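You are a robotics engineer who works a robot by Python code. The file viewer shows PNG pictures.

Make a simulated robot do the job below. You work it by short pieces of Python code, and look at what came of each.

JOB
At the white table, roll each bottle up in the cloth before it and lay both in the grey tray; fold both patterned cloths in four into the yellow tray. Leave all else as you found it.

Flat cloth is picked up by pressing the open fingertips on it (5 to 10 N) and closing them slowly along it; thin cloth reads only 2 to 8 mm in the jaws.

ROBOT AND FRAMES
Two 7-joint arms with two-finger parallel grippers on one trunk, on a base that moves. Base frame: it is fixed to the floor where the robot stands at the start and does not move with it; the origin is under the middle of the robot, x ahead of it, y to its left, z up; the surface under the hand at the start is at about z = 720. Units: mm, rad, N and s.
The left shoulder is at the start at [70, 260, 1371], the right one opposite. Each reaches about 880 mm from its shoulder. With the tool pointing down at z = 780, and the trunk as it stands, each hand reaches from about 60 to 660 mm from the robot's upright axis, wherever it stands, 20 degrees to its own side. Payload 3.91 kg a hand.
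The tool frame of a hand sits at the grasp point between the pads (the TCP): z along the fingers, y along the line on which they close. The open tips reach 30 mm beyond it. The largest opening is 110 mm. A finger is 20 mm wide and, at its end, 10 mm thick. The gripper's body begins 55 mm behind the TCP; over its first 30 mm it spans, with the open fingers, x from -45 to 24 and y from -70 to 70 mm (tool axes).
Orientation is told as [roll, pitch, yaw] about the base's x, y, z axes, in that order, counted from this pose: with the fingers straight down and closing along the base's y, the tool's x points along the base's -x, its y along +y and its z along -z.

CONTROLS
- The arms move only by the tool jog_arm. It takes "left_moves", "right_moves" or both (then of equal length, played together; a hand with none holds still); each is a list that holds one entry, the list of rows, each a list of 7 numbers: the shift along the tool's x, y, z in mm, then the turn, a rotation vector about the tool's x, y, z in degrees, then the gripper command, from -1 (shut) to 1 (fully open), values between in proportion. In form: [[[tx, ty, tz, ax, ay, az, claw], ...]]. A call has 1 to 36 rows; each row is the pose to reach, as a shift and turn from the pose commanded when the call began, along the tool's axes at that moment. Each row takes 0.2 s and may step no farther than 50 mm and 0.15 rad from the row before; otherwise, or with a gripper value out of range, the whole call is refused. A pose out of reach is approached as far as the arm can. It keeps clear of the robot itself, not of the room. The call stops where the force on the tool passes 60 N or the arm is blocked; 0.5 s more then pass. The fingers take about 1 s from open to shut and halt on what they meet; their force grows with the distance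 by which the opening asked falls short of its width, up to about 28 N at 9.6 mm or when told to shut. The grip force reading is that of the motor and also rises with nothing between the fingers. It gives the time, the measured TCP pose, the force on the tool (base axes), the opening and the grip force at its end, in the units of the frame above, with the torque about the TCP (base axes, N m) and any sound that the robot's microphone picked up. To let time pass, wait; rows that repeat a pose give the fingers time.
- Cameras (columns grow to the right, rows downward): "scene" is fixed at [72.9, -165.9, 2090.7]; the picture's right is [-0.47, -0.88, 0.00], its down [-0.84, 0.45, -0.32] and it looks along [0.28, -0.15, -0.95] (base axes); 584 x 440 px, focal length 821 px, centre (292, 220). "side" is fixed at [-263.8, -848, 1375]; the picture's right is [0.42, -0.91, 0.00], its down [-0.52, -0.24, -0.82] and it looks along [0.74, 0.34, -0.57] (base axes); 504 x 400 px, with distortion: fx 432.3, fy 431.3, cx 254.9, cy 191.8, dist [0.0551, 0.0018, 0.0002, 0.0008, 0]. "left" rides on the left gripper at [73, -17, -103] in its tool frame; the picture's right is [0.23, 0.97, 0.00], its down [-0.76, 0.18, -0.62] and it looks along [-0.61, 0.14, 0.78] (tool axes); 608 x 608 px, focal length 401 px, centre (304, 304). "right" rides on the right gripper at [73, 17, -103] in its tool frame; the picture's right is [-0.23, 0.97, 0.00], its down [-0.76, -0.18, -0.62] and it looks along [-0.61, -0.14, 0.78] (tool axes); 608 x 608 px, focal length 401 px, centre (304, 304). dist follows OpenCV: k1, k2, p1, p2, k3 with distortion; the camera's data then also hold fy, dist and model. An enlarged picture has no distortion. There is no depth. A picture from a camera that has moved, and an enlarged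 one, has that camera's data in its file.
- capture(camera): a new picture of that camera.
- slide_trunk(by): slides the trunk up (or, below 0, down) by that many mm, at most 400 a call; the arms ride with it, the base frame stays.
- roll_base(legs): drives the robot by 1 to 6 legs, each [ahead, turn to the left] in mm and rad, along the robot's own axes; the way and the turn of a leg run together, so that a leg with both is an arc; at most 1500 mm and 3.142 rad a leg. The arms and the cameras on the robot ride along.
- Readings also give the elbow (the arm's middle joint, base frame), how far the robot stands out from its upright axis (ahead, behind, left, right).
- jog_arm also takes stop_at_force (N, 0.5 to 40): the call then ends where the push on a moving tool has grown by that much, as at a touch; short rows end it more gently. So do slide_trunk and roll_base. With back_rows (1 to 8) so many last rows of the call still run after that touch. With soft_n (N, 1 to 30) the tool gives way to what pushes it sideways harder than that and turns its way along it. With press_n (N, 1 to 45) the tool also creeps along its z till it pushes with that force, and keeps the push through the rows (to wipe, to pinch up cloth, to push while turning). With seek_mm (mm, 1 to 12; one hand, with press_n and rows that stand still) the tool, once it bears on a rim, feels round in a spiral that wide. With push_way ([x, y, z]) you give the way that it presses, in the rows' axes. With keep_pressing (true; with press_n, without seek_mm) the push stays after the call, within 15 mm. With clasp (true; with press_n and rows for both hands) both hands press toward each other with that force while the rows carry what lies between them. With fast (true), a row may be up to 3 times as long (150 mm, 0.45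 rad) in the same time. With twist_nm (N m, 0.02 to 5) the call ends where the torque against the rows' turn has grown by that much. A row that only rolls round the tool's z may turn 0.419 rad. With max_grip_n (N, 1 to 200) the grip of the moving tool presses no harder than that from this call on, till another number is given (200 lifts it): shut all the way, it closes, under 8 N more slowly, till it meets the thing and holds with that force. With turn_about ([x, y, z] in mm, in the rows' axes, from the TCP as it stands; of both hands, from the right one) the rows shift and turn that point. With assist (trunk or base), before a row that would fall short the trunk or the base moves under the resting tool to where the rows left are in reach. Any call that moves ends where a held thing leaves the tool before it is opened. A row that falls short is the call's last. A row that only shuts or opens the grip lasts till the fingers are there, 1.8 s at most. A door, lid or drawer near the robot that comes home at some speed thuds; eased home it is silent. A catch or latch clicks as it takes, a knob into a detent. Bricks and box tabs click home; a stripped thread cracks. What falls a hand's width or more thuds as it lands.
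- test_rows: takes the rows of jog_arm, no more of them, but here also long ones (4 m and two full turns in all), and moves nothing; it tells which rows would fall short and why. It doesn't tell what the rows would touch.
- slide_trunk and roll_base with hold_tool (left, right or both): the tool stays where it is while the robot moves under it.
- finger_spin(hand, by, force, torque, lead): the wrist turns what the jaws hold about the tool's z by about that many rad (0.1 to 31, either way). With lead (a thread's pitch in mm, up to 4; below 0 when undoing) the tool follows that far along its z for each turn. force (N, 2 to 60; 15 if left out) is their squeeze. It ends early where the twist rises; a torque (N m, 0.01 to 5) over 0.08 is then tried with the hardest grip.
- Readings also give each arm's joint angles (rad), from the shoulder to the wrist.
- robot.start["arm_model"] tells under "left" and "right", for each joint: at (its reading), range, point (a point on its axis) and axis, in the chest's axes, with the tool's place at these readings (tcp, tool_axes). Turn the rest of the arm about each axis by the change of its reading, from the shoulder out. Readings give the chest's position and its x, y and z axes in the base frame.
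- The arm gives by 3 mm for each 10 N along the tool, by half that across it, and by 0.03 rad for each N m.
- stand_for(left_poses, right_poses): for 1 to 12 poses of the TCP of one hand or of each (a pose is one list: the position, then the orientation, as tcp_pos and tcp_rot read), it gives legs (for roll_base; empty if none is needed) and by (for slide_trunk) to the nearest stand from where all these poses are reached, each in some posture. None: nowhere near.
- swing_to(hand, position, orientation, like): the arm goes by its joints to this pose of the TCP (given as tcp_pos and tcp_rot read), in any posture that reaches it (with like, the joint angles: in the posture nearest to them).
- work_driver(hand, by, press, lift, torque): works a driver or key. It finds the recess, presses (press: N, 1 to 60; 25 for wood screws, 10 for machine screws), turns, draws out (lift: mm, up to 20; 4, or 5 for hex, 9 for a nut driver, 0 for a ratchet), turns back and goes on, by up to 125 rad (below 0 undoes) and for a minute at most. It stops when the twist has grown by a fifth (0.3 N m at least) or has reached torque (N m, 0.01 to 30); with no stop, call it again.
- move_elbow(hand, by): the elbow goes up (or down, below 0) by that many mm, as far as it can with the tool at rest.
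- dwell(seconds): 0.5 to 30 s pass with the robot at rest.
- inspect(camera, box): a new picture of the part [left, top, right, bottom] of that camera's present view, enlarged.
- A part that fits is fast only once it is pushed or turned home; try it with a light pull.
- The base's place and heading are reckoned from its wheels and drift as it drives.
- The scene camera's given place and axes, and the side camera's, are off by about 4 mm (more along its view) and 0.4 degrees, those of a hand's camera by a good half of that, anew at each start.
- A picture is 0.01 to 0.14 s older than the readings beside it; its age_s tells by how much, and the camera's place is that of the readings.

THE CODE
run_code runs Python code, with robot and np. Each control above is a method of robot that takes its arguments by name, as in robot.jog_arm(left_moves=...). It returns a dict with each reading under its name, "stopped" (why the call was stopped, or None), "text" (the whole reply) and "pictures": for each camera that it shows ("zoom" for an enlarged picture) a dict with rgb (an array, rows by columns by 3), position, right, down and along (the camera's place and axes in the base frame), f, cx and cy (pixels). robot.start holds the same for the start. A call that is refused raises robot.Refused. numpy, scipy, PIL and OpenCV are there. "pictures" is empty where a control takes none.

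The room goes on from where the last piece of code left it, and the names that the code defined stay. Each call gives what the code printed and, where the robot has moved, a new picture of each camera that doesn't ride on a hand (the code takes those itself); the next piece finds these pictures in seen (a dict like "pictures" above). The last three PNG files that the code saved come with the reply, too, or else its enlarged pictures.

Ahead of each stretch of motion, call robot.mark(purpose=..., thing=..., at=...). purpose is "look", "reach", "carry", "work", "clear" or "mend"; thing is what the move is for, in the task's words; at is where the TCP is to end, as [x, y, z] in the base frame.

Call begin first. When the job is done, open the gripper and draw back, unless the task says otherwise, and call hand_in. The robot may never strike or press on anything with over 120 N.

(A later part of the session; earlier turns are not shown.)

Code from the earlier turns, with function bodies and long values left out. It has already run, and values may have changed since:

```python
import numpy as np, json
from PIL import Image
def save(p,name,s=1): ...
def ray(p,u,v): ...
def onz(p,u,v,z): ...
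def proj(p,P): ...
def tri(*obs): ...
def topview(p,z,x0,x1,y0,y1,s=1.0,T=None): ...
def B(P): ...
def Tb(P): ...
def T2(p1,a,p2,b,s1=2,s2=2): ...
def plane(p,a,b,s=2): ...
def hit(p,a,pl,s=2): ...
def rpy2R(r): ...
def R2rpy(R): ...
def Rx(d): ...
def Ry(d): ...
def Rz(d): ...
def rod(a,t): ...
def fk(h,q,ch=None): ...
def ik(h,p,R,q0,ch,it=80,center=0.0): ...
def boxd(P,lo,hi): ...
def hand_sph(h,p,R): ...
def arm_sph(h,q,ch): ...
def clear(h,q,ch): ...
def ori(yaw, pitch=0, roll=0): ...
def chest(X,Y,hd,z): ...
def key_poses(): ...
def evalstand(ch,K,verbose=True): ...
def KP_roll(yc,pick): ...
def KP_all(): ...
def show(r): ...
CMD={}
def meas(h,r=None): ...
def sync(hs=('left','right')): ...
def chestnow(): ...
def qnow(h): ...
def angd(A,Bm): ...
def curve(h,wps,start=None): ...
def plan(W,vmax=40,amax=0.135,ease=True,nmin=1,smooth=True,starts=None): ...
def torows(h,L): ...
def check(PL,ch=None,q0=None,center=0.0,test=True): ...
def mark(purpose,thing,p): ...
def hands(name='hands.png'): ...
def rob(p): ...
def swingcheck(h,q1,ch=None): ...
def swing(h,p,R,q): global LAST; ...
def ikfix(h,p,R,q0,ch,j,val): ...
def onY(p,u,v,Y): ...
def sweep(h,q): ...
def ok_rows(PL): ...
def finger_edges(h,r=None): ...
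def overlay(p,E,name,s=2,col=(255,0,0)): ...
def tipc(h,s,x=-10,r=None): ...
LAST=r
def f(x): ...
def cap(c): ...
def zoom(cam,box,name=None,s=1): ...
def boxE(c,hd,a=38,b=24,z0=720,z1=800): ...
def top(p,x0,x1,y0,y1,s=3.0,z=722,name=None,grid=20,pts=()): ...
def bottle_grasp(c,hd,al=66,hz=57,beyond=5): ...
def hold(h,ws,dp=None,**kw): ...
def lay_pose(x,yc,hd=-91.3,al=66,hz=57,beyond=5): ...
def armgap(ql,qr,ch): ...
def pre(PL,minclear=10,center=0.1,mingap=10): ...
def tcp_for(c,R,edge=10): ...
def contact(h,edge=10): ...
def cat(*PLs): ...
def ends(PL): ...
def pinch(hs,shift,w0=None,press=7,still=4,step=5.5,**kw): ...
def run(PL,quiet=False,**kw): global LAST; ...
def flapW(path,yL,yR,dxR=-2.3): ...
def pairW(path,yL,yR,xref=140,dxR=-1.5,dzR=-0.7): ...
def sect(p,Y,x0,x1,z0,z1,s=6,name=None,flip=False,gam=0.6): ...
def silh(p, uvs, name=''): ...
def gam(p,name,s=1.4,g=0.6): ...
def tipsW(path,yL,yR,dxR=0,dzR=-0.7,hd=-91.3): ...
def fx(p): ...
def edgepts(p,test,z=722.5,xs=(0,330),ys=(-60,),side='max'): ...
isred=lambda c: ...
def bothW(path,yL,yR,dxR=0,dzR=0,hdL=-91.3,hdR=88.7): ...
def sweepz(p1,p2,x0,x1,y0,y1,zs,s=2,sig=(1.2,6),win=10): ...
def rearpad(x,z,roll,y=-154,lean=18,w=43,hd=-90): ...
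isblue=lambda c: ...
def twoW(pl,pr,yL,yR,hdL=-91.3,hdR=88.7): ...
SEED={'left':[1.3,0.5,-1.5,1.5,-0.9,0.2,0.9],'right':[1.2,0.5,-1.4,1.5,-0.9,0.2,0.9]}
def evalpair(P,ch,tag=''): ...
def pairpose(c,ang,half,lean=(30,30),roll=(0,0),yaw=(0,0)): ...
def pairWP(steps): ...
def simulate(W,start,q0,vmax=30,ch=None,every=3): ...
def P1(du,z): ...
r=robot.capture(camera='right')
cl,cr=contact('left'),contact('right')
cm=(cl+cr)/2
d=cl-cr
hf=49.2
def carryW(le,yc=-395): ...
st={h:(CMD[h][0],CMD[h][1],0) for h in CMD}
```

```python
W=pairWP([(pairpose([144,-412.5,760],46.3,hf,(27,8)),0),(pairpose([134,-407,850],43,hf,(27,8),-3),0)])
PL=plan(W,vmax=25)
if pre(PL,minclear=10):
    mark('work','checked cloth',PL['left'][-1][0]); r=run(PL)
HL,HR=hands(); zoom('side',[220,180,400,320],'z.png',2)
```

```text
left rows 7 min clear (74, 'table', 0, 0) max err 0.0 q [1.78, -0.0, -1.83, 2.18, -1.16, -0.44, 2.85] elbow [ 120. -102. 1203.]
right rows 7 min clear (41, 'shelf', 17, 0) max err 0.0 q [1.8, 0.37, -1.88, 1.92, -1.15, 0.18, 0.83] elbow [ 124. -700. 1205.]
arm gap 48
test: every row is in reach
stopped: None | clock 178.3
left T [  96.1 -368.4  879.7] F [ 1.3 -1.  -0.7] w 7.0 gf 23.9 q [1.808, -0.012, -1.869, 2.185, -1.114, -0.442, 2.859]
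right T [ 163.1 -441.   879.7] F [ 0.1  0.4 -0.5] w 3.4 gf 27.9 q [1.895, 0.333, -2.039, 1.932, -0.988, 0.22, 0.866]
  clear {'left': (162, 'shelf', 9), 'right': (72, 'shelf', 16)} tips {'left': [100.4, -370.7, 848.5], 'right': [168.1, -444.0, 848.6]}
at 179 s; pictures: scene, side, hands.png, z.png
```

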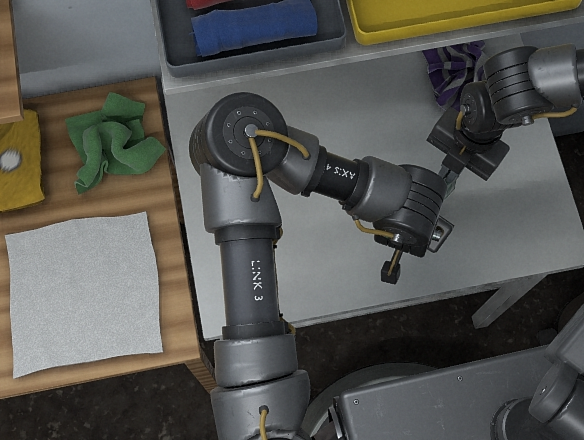

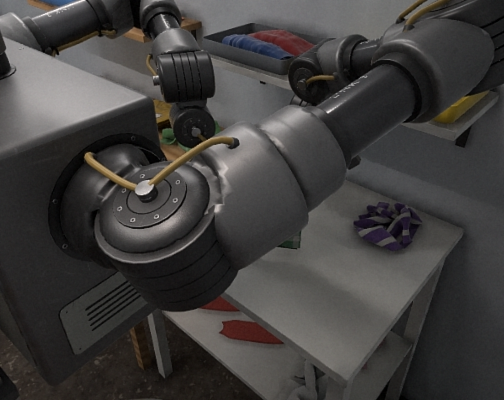

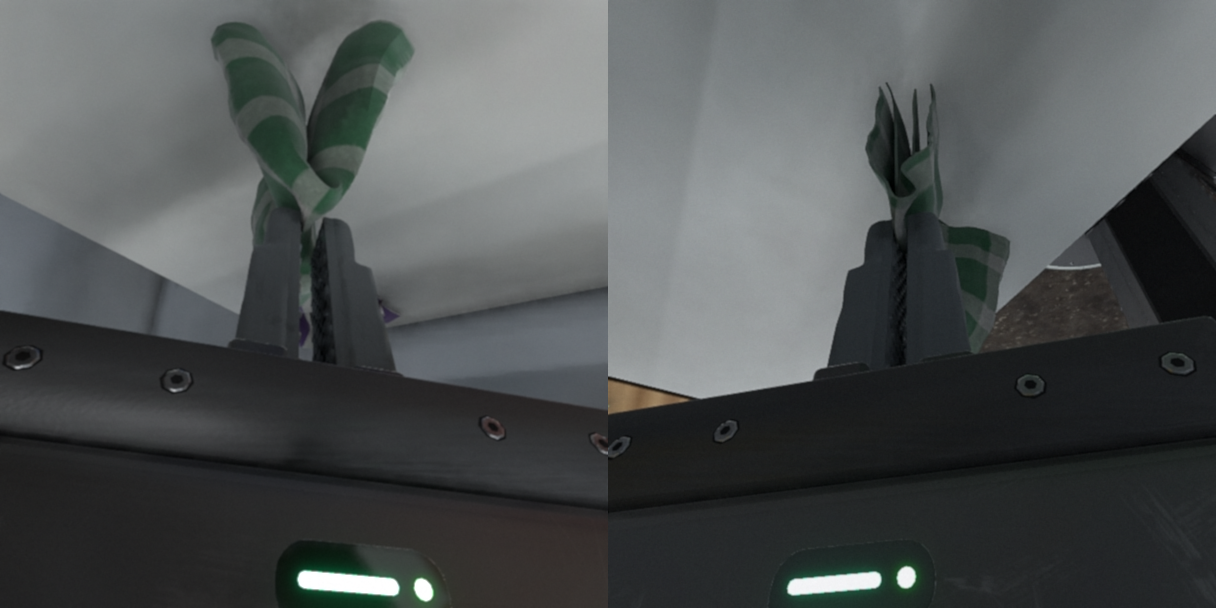

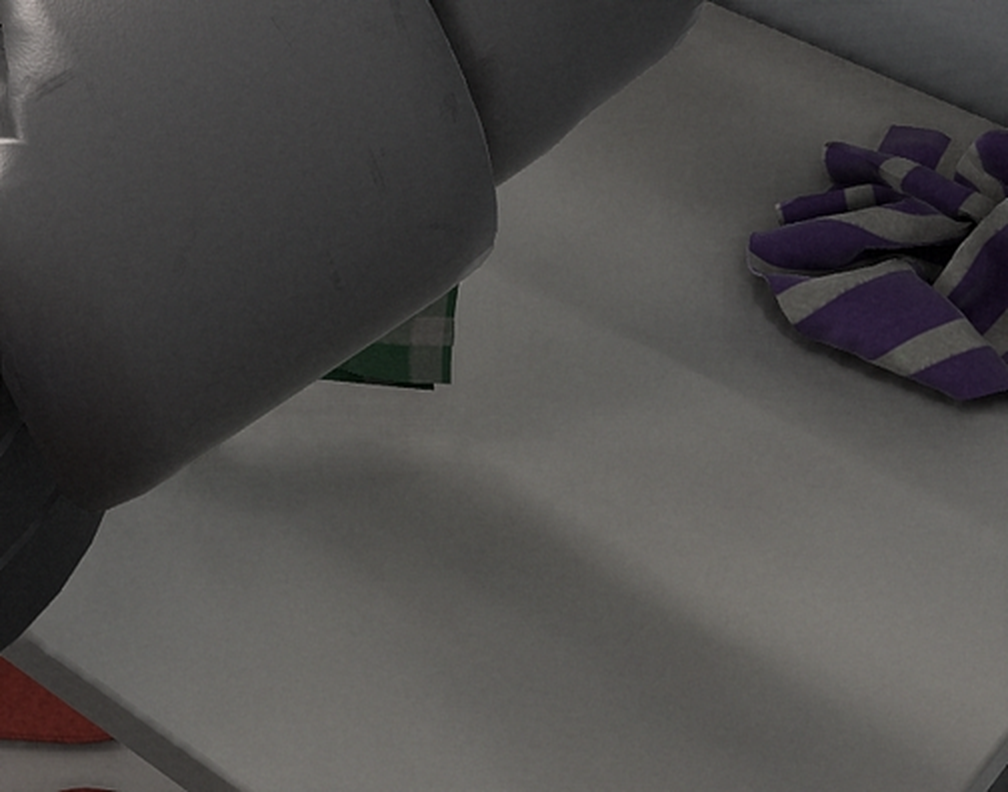

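```python
le=(27,8); yc=-396
W=pairWP([(pairpose([130,-400,980],25,hf,le,-20),0),
     (pairpose([170,-397,1130],8,hf,le,-35),0),
     (pairpose([270,yc,1212],0,hf,le,-42),0),
     (pairpose([380,yc,1215],0,hf,le,-42),0),
     (pairpose([430,yc,1190],0,hf,le,-42),0)])
PL=plan(W,vmax=35)
if pre(PL,minclear=10):
    mark('carry','checked cloth',PL['left'][-1][0]); r=run(PL)
HL,HR=hands(); SZ=zoom('side',[280,0,504,140],'z.png',2)
```

```text
left rows 18 min clear (94, 'wall', 10, 17) max err 0.0 q [2.04, 0.08, -1.55, 0.96, -1.06, 0.13, 0.82] elbow [  86.  -73. 1306.]
right rows 18 min clear (81, 'shelf', 0, 0) max err 0.0 q [2.17, 0.21, -1.74, 1.12, -1.24, 0.04, 0.94] elbow [  80. -642. 1341.]
arm gap 46
test: every row is in reach
 resync left off [-0.5  0.7 -1.8] 0.004
stopped: None | clock 187.4
left T [ 408.6 -341.4 1211.4] F [ 0.8 -0.8  0. ] w 2.9 gf 13.2 q [2.119, 0.087, -1.756, 1.026, -0.908, 0.237, 0.958]
right T [ 410.  -438.8 1211.4] F [-0.6  0.9 -1.2] w 3.4 gf 27.5 q [2.276, 0.187, -1.995, 1.183, -1.052, 0.195, 1.065]
  clear {'left': (95, 'wall', 10), 'right': (99, 'wall', 2)} tips {'left': [429.6, -346.0, 1188.2], 'right': [430.8, -444.4, 1188.2]}
at 188 s; pictures: scene, side, hands.png, z.png
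```

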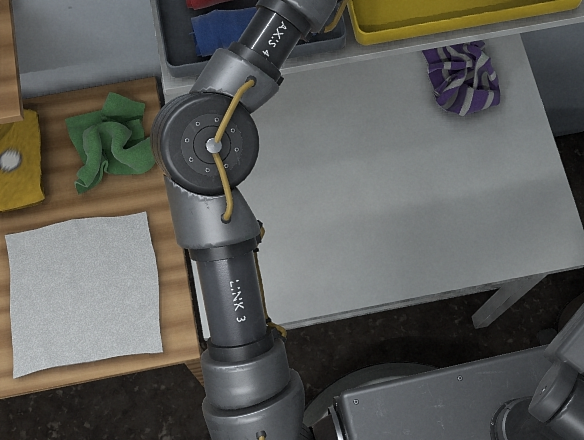

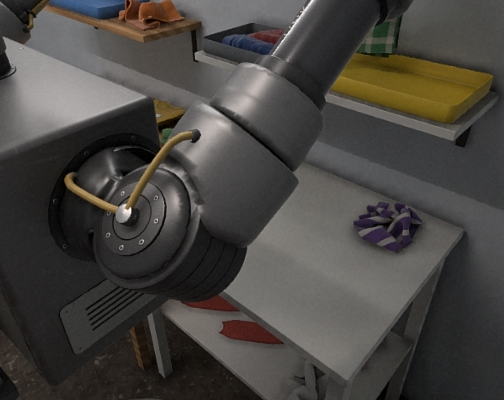

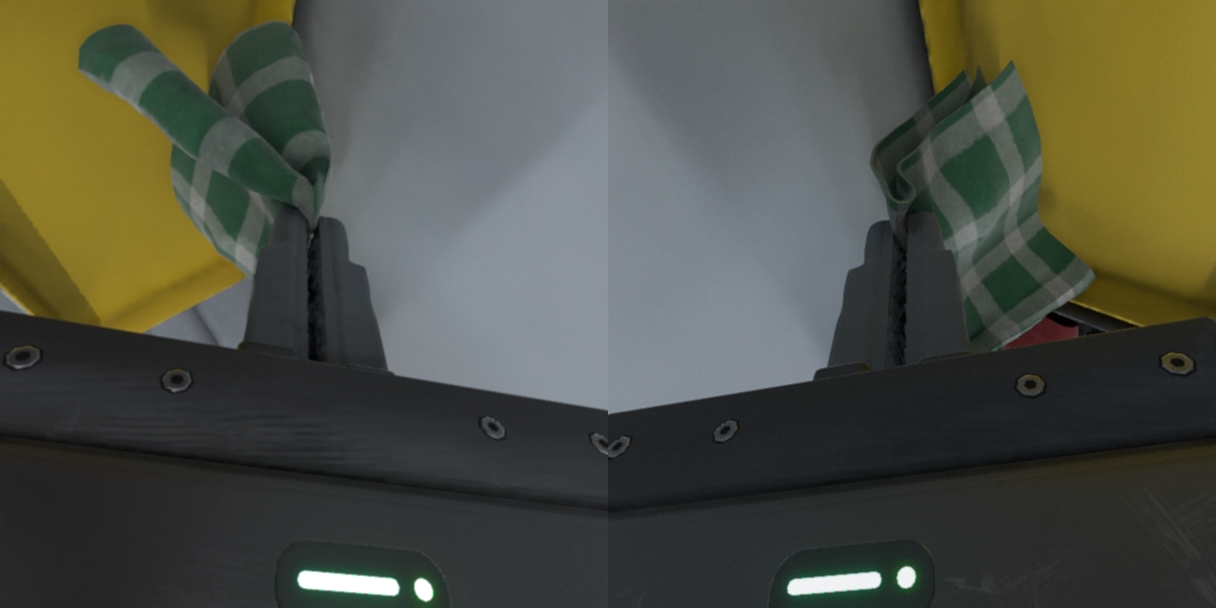

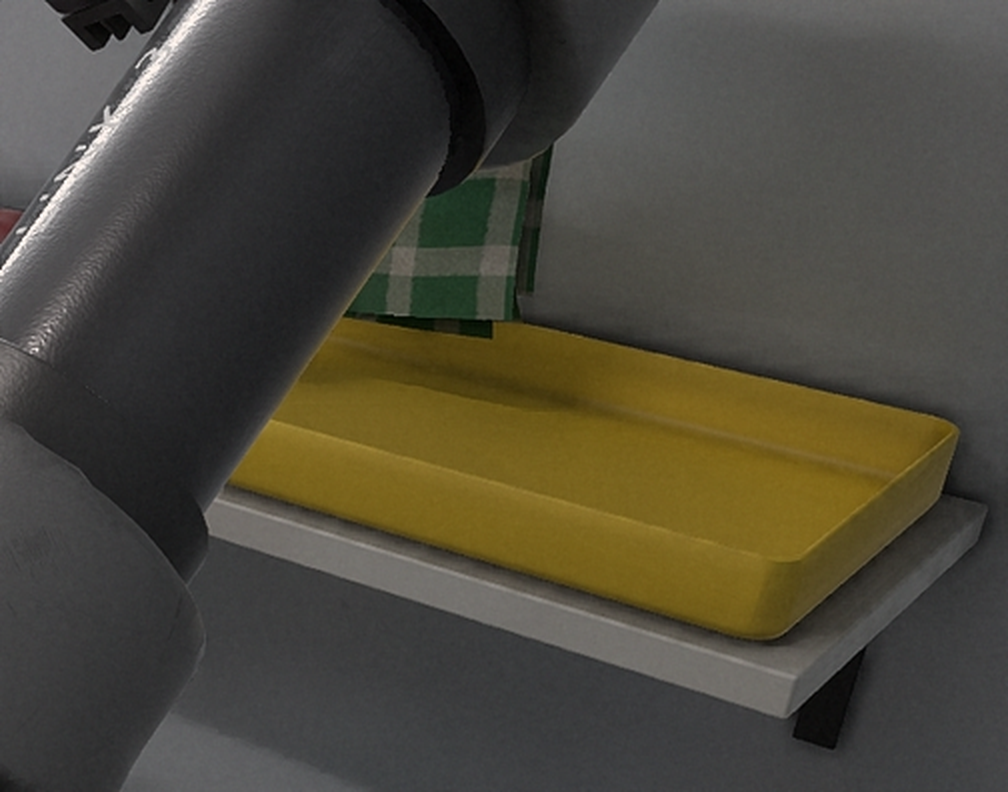

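```python
print(contact('left'),contact('right'),LAST['clock'])
for uv in ((110,28),(82,50),(270,24),(298,35)):
    for Y in (-325,-335): print('L',uv,Y,np.round(onY(HL,uv[0],uv[1],Y)))
for uv in ((358,68),(372,65),(405,62)):
    for Y in (-455,-462): print('R',uv,Y,np.round(onY(HR,uv[0],uv[1],Y)))
print(T2(HL,(82,50),HR,(486,275)))
```

```text
[ 429.6 -346.  1188.2] [ 430.8 -444.4 1188.2] 187.4
L (110, 28) -325 [ 400. -325. 1104.]
L (110, 28) -335 [ 405. -335. 1090.]
L (82, 50) -325 [ 388. -325. 1111.]
L (82, 50) -335 [ 391. -335. 1097.]
L (270, 24) -325 [ 455. -325. 1119.]
L (270, 24) -335 [ 465. -335. 1107.]
L (298, 35) -325 [ 462. -325. 1128.]
L (298, 35) -335 [ 473. -335. 1116.]
R (358, 68) -455 [ 472. -455. 1087.]
R (358, 68) -462 [ 459. -462. 1104.]
R (372, 65) -455 [ 466. -455. 1083.]
R (372, 65) -462 [ 454. -462. 1101.]
R (405, 62) -455 [ 450. -455. 1078.]
R (405, 62) -462 [ 439. -462. 1097.]
(array([ 442.9, -396.2, 1107.1]), [86.5, 86.5])
at 188 s; pictures: none, as the robot has not moved
```

```python
print(T2(HL,(82,50),HR,(486,275),1,1))
print(T2(HL,(80,65),HR,(486,275),1,1))
print(T2(HL,(250,280),HR,(405,62),1,1))
print(T2(HR,(405,62),SZ,(520,320),1,2), T2(HR,(358,68),SZ,(534,292),1,2))
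```

```text
(array([ 394.6, -342.7, 1087.1]), [0.9, 0.9])
(array([ 392.5, -346.1, 1090.2]), [1.9, 1.9])
(array([ 428.7, -475.1, 1141.9]), [14.1, 14.1])
(array([ 438.6, -467.2, 1100. ]), [4.1, 4.1]) (array([ 457.9, -464.9, 1106.8]), [2.0, 2.0])
at 188 s; pictures: none, as the robot has not moved
```

```python
W=pairWP([(pairpose([468,yc,1180],0,hf,le,-44),0),
     (pairpose([484,yc,1162],0,hf,le,-45),0),
     (pairpose([478,yc,1146],0,hf,le,-45),0),
     (pairpose([450,yc,1143],0,hf,le,-45),0),
     (pairpose([425,yc,1136],0,hf,le,-44),0)])
PL=plan(W,vmax=15)
if pre(PL,minclear=10):
    mark('carry','checked cloth',PL['left'][-1][0]); r=run(PL)
HL,HR=hands(); SZ=zoom('side',[280,0,504,140],'z.png',2)
```

```text
left rows 11 min clear (45, 'wall', 10, 4) max err 0.0 q [1.9, 0.16, -1.45, 1.16, -1.04, -0.09, 0.83] elbow [ 104.  -43. 1260.]
right rows 11 min clear (52, 'wall', 2, 4) max err 0.0 q [2.07, 0.29, -1.68, 1.33, -1.22, -0.15, 1.03] elbow [  96. -670. 1306.]
arm gap 49
test: every row is in reach
 resync right off [ 1.4  0.2 -1.5] 0.006
stopped: None | clock 191.3
left T [ 403.9 -341.7 1158.5] F [ 0.9 -0.5 -0.1] w 2.9 gf 13.2 q [2.044, 0.157, -1.758, 1.223, -0.833, 0.063, 1.011]
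right T [ 404.8 -439.3 1156.9] F [-0.4  0.7 -1.2] w 3.4 gf 27.5 q [2.227, 0.244, -2.016, 1.384, -0.977, 0.024, 1.176]
  clear {'left': (66, 'rimf', 2), 'right': (72, 'rimf', 10)} tips {'left': [425.7, -346.3, 1136.0], 'right': [426.4, -444.9, 1134.5]}
at 192 s; pictures: scene, side, hands.png, z.png
```

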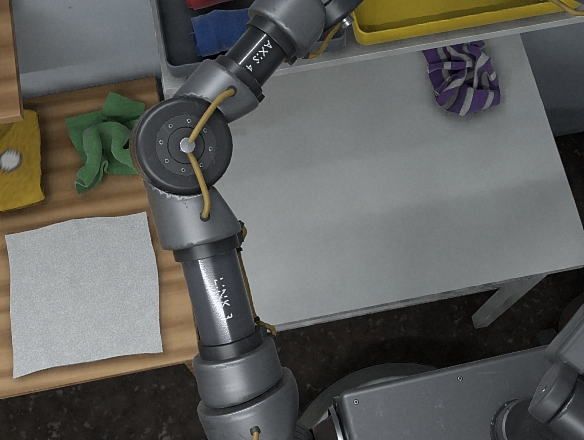

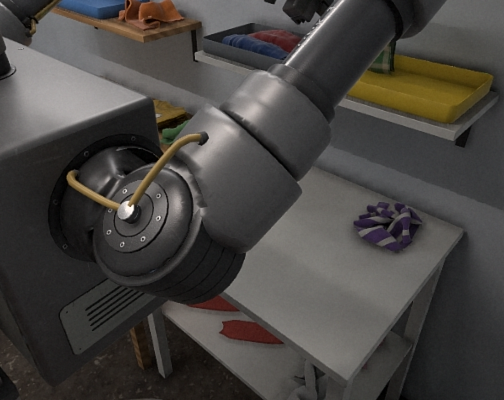

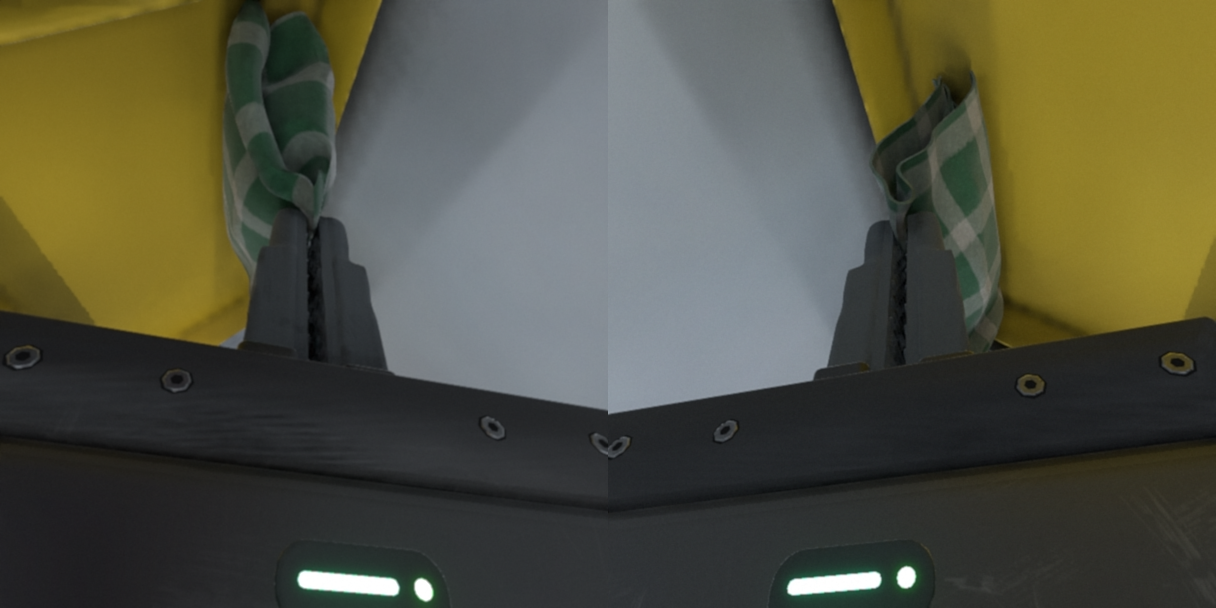

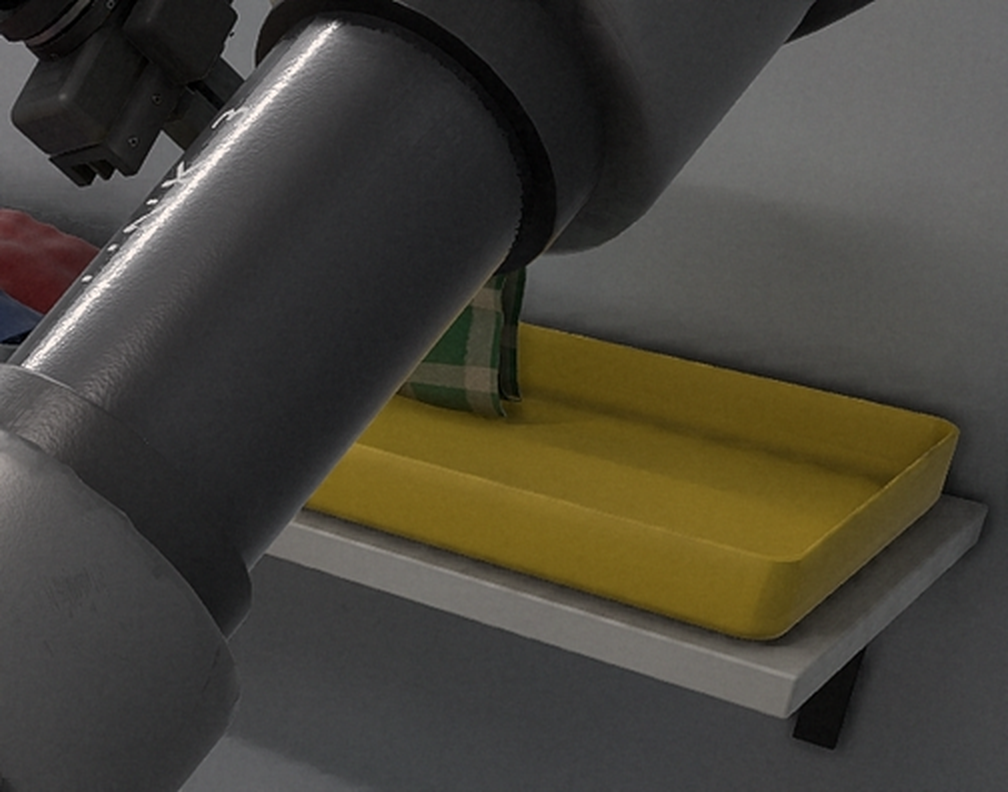

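```python
W=pairWP([(pairpose([396,yc,1113],0,hf,le,-42),0),
     (pairpose([370,yc,1085],0,hf,le,-37),0),
     (pairpose([358,yc,1060],0,hf,le,-32),0)])
PL=plan(W,vmax=15)
if pre(PL,minclear=8):
    mark('carry','checked cloth',PL['left'][-1][0]); r=run(PL)
HL,HR=hands(); SZ=zoom('side',[280,0,504,140],'z.png',2)
```

```text
left rows 8 min clear (23, 'rimf', 0, 7) max err 0.0 q [1.89, 0.22, -1.55, 1.42, -1.05, -0.02, 1.11] elbow [ 104.  -18. 1250.]
right rows 8 min clear (41, 'rimf', 8, 7) max err 0.0 q [2.08, 0.32, -1.79, 1.56, -1.22, -0.01, 1.26] elbow [  93. -684. 1305.]
arm gap 48
test: every row is in reach
stopped: None | clock 193.7
left T [ 341.4 -342.8 1088.1] F [ 1.6 -1.4  2.8] w 3.1 gf 14.1 q [1.979, 0.218, -1.726, 1.452, -0.909, 0.056, 1.19]
right T [ 340.5 -439.6 1086.2] F [-0.1  0.5 -0.3] w 3.4 gf 28.2 q [2.171, 0.302, -1.965, 1.599, -1.065, 0.058, 1.321]
  clear {'left': (23, 'rimf', 0), 'right': (41, 'rimf', 8)} tips {'left': [358.1, -347.6, 1061.7], 'right': [357.1, -445.2, 1059.9]}
at 194 s; pictures: scene, side, hands.png, z.png
```

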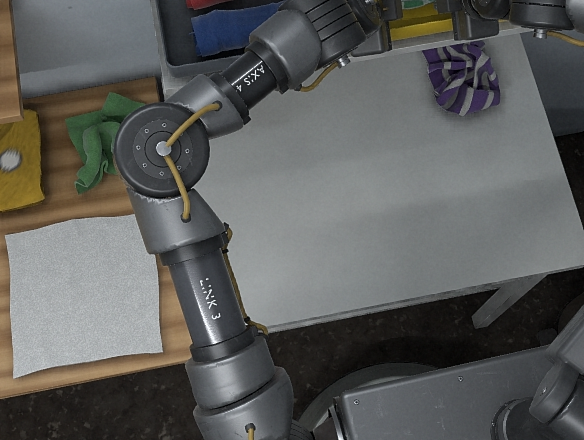

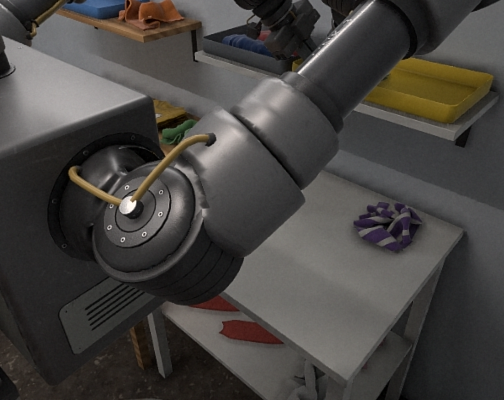

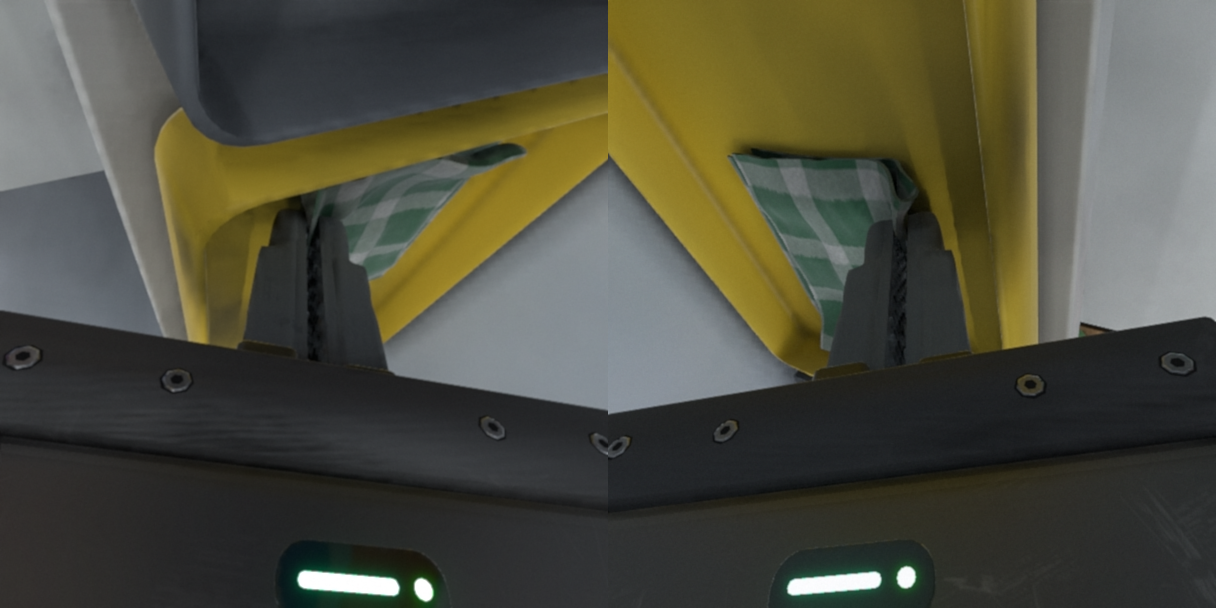

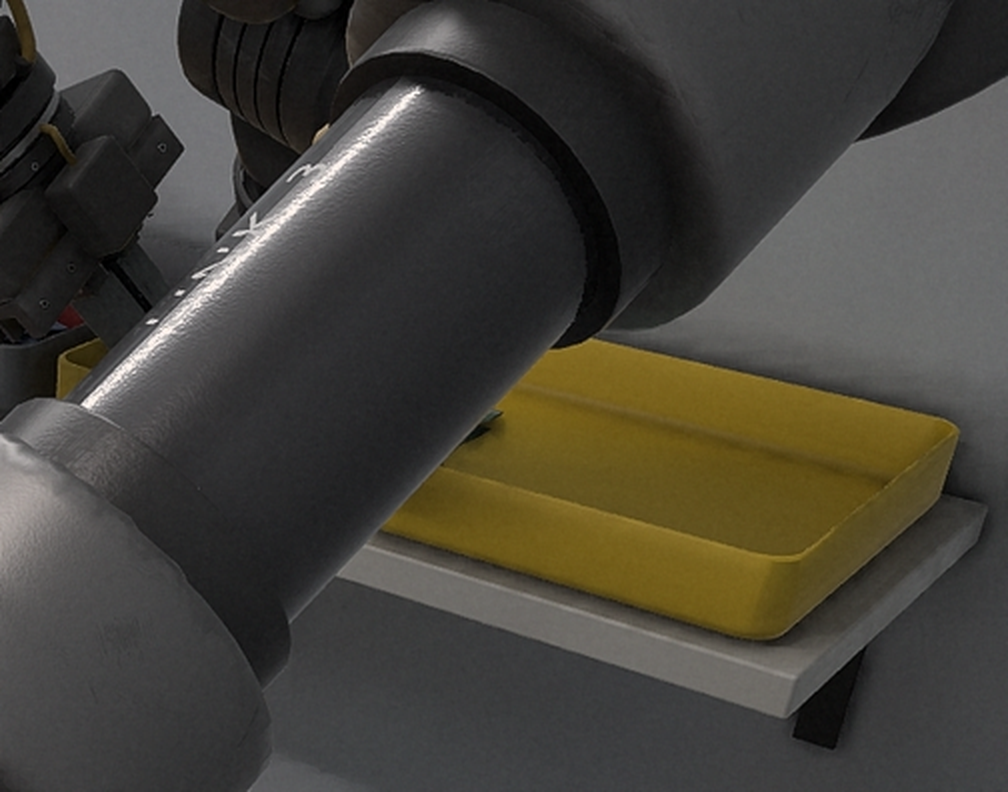

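```python
W=pairWP([(pairpose([356,yc,1062],0,hf,le,-27),12),
     (pairpose([350,yc,1064],0,hf,le,-19),13),
     (pairpose([346,yc,1082],0,hf,le,-20),14),
     (pairpose([335,yc,1125],0,hf+8,(27,14),-28),20)])
PL=plan(W,vmax=15)
if pre(PL,minclear=8):
    mark('clear','checked cloth',PL['left'][-1][0]); r=run(PL)
HL,HR=hands(); SZ=zoom('side',[280,0,504,140],'z.png',2)
```

```text
left rows 8 min clear (27, 'rimf', 0, 0) max err 0.0 q [2.06, 0.22, -1.61, 1.39, -1.08, 0.2, 1.19] elbow [  79.  -21. 1309.]
right rows 8 min clear (45, 'rimf', 8, 0) max err 0.0 q [2.2, 0.39, -1.77, 1.53, -1.21, 0.22, 1.21] elbow [  65. -708. 1341.]
arm gap 49
test: every row is in reach
stopped: None | clock 196.1
left T [ 321.  -333.3 1152.9] F [ 0.9 -1.1 -0.4] w 21.1 gf 0.0 q [2.101, 0.22, -1.688, 1.403, -1.012, 0.241, 1.227]
right T [ 320.  -450.6 1153. ] F [-0.   0.7 -0.8] w 19.4 gf 0.1 q [2.265, 0.374, -1.897, 1.555, -1.1, 0.278, 1.25]
  clear {'left': (94, 'rimf', 0), 'right': (111, 'rimf', 10)} tips {'left': [335.7, -338.1, 1125.3], 'right': [334.7, -452.9, 1125.1]}
at 196 s; pictures: scene, side, hands.png, z.png
```

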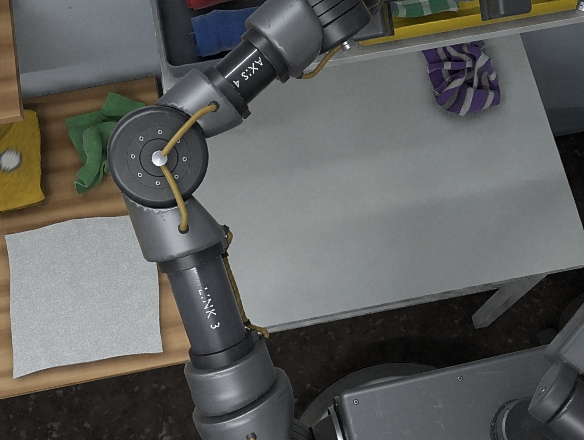

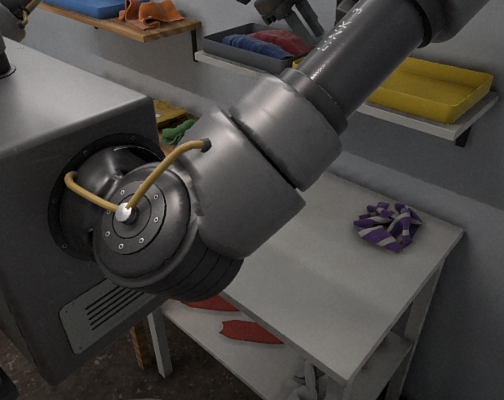

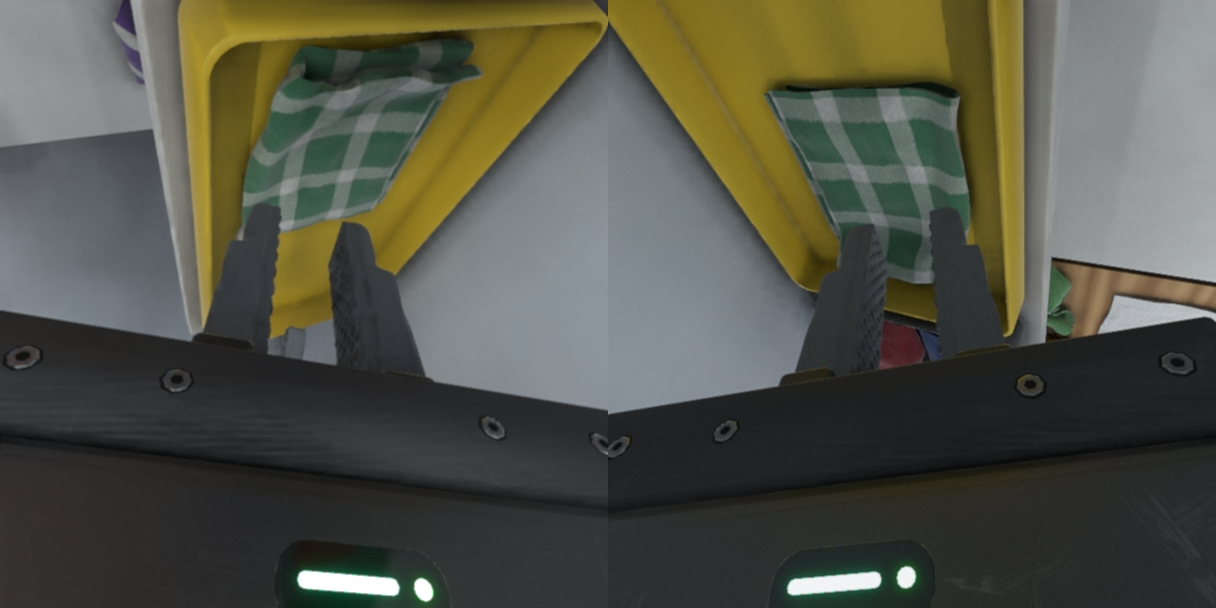

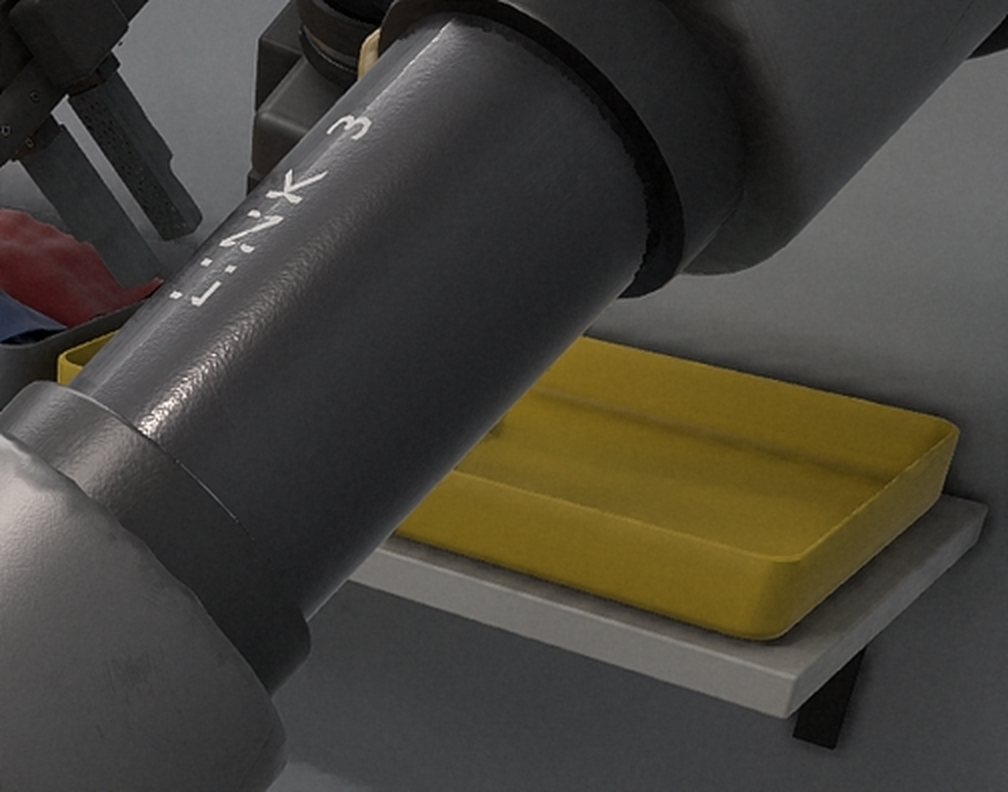

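```python
ZL=zoom('left',[220,0,520,300]); ZR=zoom('right',[120,50,420,350])
Image.fromarray(np.hstack([ZL['rgb'],ZR['rgb']])).save('z.png')
SC=zoom('scene',[405,25,520,125]); SD=zoom('side',[345,190,435,262])
gam(SC,'a.png',2,0.7); gam(SD,'b.png',2,0.6)
print(SC['rgb'].shape,SD['rgb'].shape)
```

```text
(440, 584, 3) (396, 504, 3)
at 196 s; pictures: z.png, a.png, b.png
```

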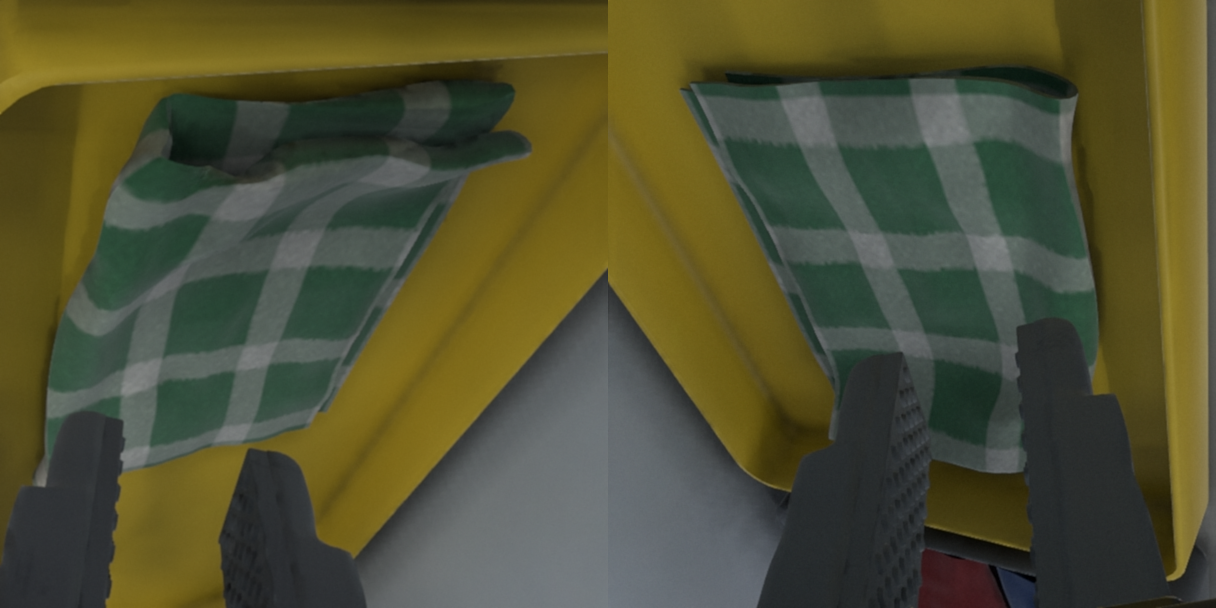

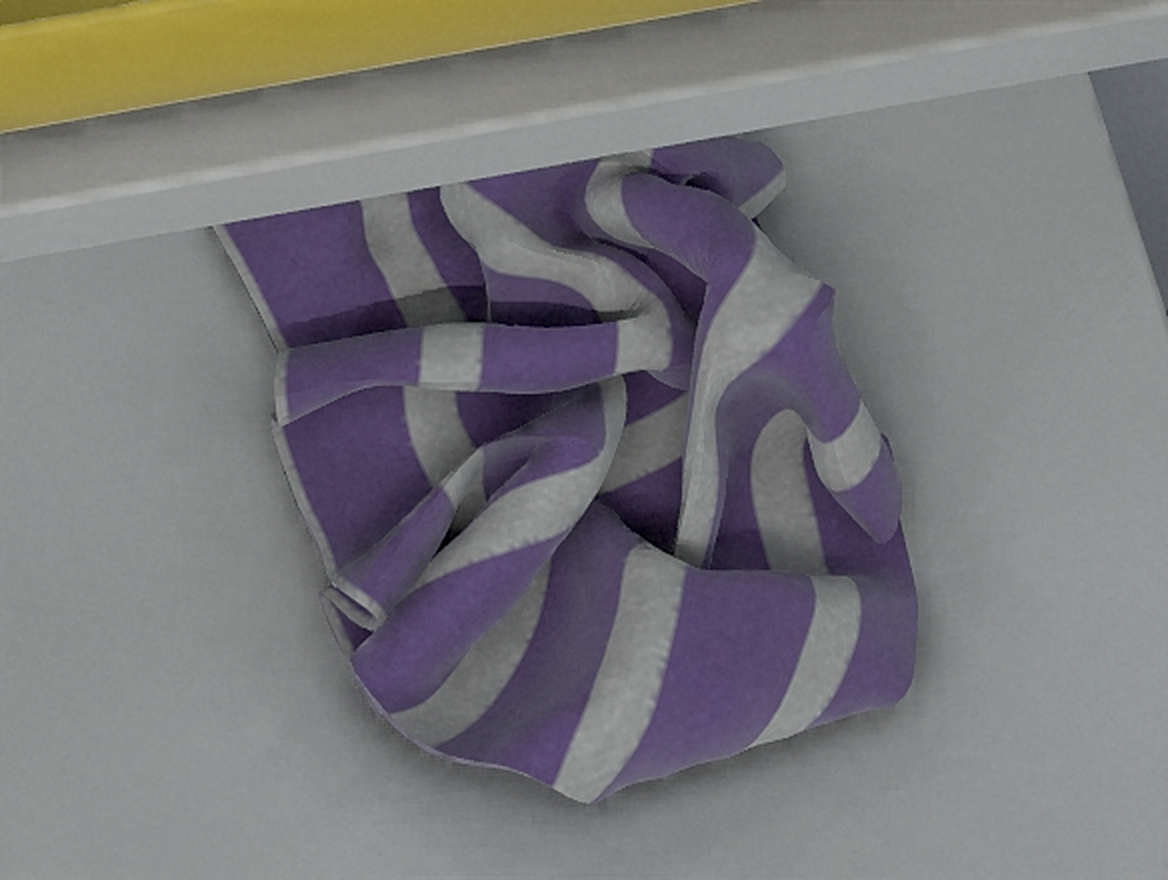

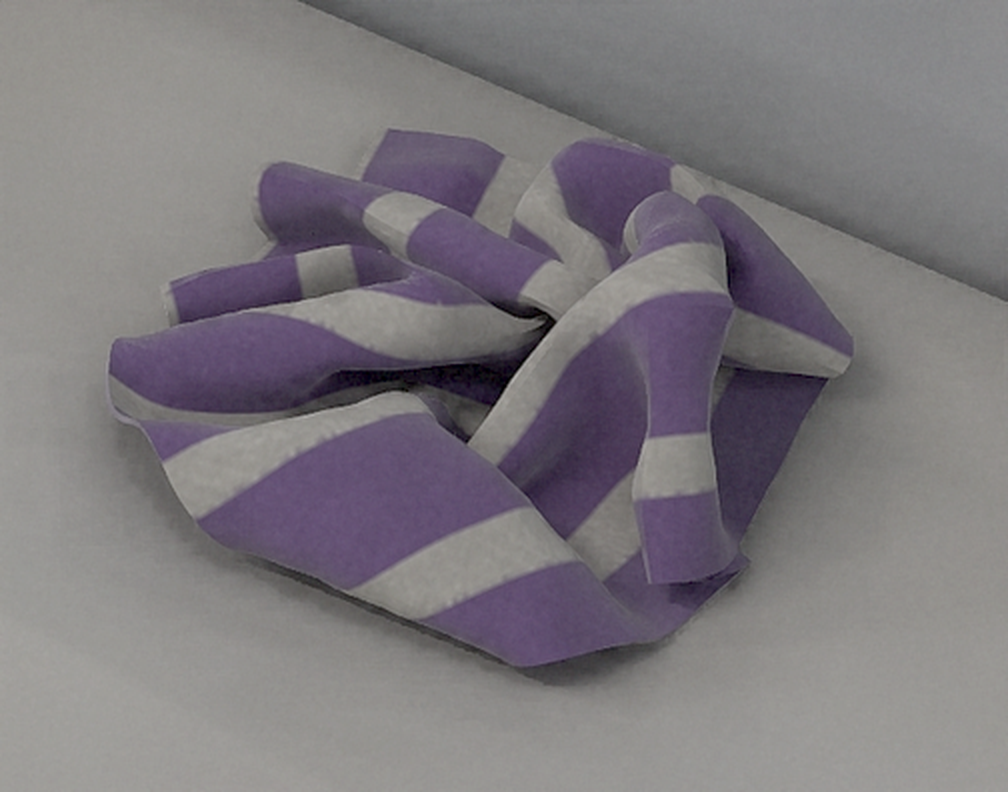

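```python
for uv in ((388,130),(362,178),(480,140),(508,157),(470,225)):
    print(uv,Tb(onz(SD,uv[0]/2,uv[1]/2,722)).round())
for uv in ((212,228),(275,350),(360,200),(400,295),(275,420),(330,590)):
    print('sc',uv,Tb(onz(SC,uv[0]/2,uv[1]/2,722)).round())
print('pleat1',T2(SC,(280,385),SD,(258,185)),'pleat2',T2(SC,(335,590),SD,(168,290)))
a=top(SD,290,540,-660,-420,4,z=722); b=top(SC,290,540,-660,-420,4,z=722,name='b.png'); top(SD,290,540,-660,-420,4,z=722,name='a.png')
ch=chestnow()
for h,hds in (('left',(-20,-35,-50,-70)),('right',(-30,-15,0,20,45))):
  for hd in hds:
    for le_ in (45,52):
        R=ori(hd,le_); p=tcp_for([468,-492,722],R)
        q,ep,er=ik(h,p,R,SEED[h],ch,center=0.1); print(h,hd,le_,'err %.0f/%.1f'%(ep,er),clear(h,q,ch),np.round(q,2).tolist(),fk(h,q,ch)[2][3].round())
print(SEED, robot.start['arm_model']['left'].keys() if isinstance(robot.start['arm_model']['left'],dict) else '')
```

```text
(388, 130) [ 472. -489.  722.]
(362, 178) [ 451. -494.  722.]
(480, 140) [ 483. -507.  722.]
(508, 157) [ 481. -515.  722.]
(470, 225) [ 452. -521.  722.]
sc (212, 228) [ 459. -483.  722.]
sc (275, 350) [ 428. -489.  722.]
sc (360, 200) [ 460. -516.  722.]
sc (400, 295) [ 436. -519.  722.]
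sc (275, 420) [ 412. -485.  722.]
sc (330, 590) [ 370. -487.  722.]
pleat1 (array([ 413.8, -485.4,  736. ]), [1.3, 1.3]) pleat2 (array([ 368.4, -487.6,  732.8]), [3.7, 3.7])
left -20 45 err 111/7.0 (16, 'table', 0) [1.0, -0.34, -0.62, 0.36, 0.0, -0.67, 0.45] [  63. -216.  965.]
left -20 52 err 96/11.8 (9, 'table', 0) [1.1, -0.37, -1.0, 0.2, -0.18, -0.55, 0.98] [  67. -234.  991.]
left -35 45 err 82/5.5 (25, 'table', 0) [1.0, -0.36, -0.29, 0.36, -0.12, -0.64, 0.03] [  65. -213.  968.]
left -35 52 err 70/4.6 (4, 'table', 0) [0.95, -0.36, -0.26, 0.4, -0.1, -0.5, -0.06] [  55. -214.  951.]
left -50 45 err 61/4.7 (35, 'table', 0) [1.34, -0.3, -2.54, 0.36, -0.05, 0.36, 2.23] [  93. -201. 1026.]
left -50 52 err 43/2.5 (22, 'table', 0) [1.3, -0.29, -2.43, 0.36, 0.0, 0.27, 2.1] [  90. -200. 1013.]
left -70 45 err 75/3.7 (15, 'shelf', 17) [1.36, -0.28, -2.38, 0.36, 0.01, 0.62, 1.88] [  98. -197. 1036.]
left -70 52 err 72/3.1 (36, 'shelf', 17) [1.31, -0.24, -2.22, 0.38, 0.01, 0.59, 1.72] [  97. -186. 1021.]
right -30 45 err 0/0.0 (23, 'table', 0) [1.01, 0.08, -1.06, 0.83, -0.31, -1.23, 1.67] [  96. -597.  945.]
right -30 52 err 0/0.0 (6, 'table', 0) [0.98, 0.1, -1.19, 0.89, -0.02, -1.25, 1.53] [  87. -600.  931.]
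right -15 45 err 0/0.0 (23, 'table', 0) [0.98, 0.2, -1.05, 1.0, -0.39, -1.09, 1.56] [  88. -642.  935.]
right -15 52 err 0/0.0 (6, 'table', 0) [0.93, 0.23, -1.15, 1.08, -0.08, -1.1, 1.4] [  75. -650.  918.]
right 0 45 err 0/0.0 (23, 'table', 0) [0.97, 0.29, -1.05, 1.08, -0.47, -0.88, 1.44] [  82. -676.  936.]
right 0 52 err 0/0.0 (6, 'table', 0) [0.9, 0.32, -1.09, 1.17, -0.2, -0.89, 1.29] [  65. -687.  915.]
right 20 45 err 0/0.0 (23, 'table', 0) [1.01, 0.37, -1.08, 1.05, -0.58, -0.53, 1.27] [  83. -705.  952.]
right 20 52 err 0/0.0 (6, 'table', 0) [0.92, 0.41, -1.06, 1.14, -0.39, -0.53, 1.17] [  64. -719.  929.]
right 45 45 err 0/0.0 (23, 'table', 0) [1.14, 0.36, -1.23, 0.77, -0.7, 0.01, 0.98] [ 104. -698.  990.]
right 45 52 err 0/0.0 (6, 'table', 0) [1.06, 0.41, -1.16, 0.85, -0.59, 0.04, 0.94] [  88. -718.  968.]
{'left': [1.3, 0.5, -1.5, 1.5, -0.9, 0.2, 0.9], 'right': [1.2, 0.5, -1.4, 1.5, -0.9, 0.2, 0.9]} dict_keys(['at', 'range', 'point', 'axis', 'slides', 'tcp', 'tool_axes'])
at 196 s; pictures: b.png, a.png
```

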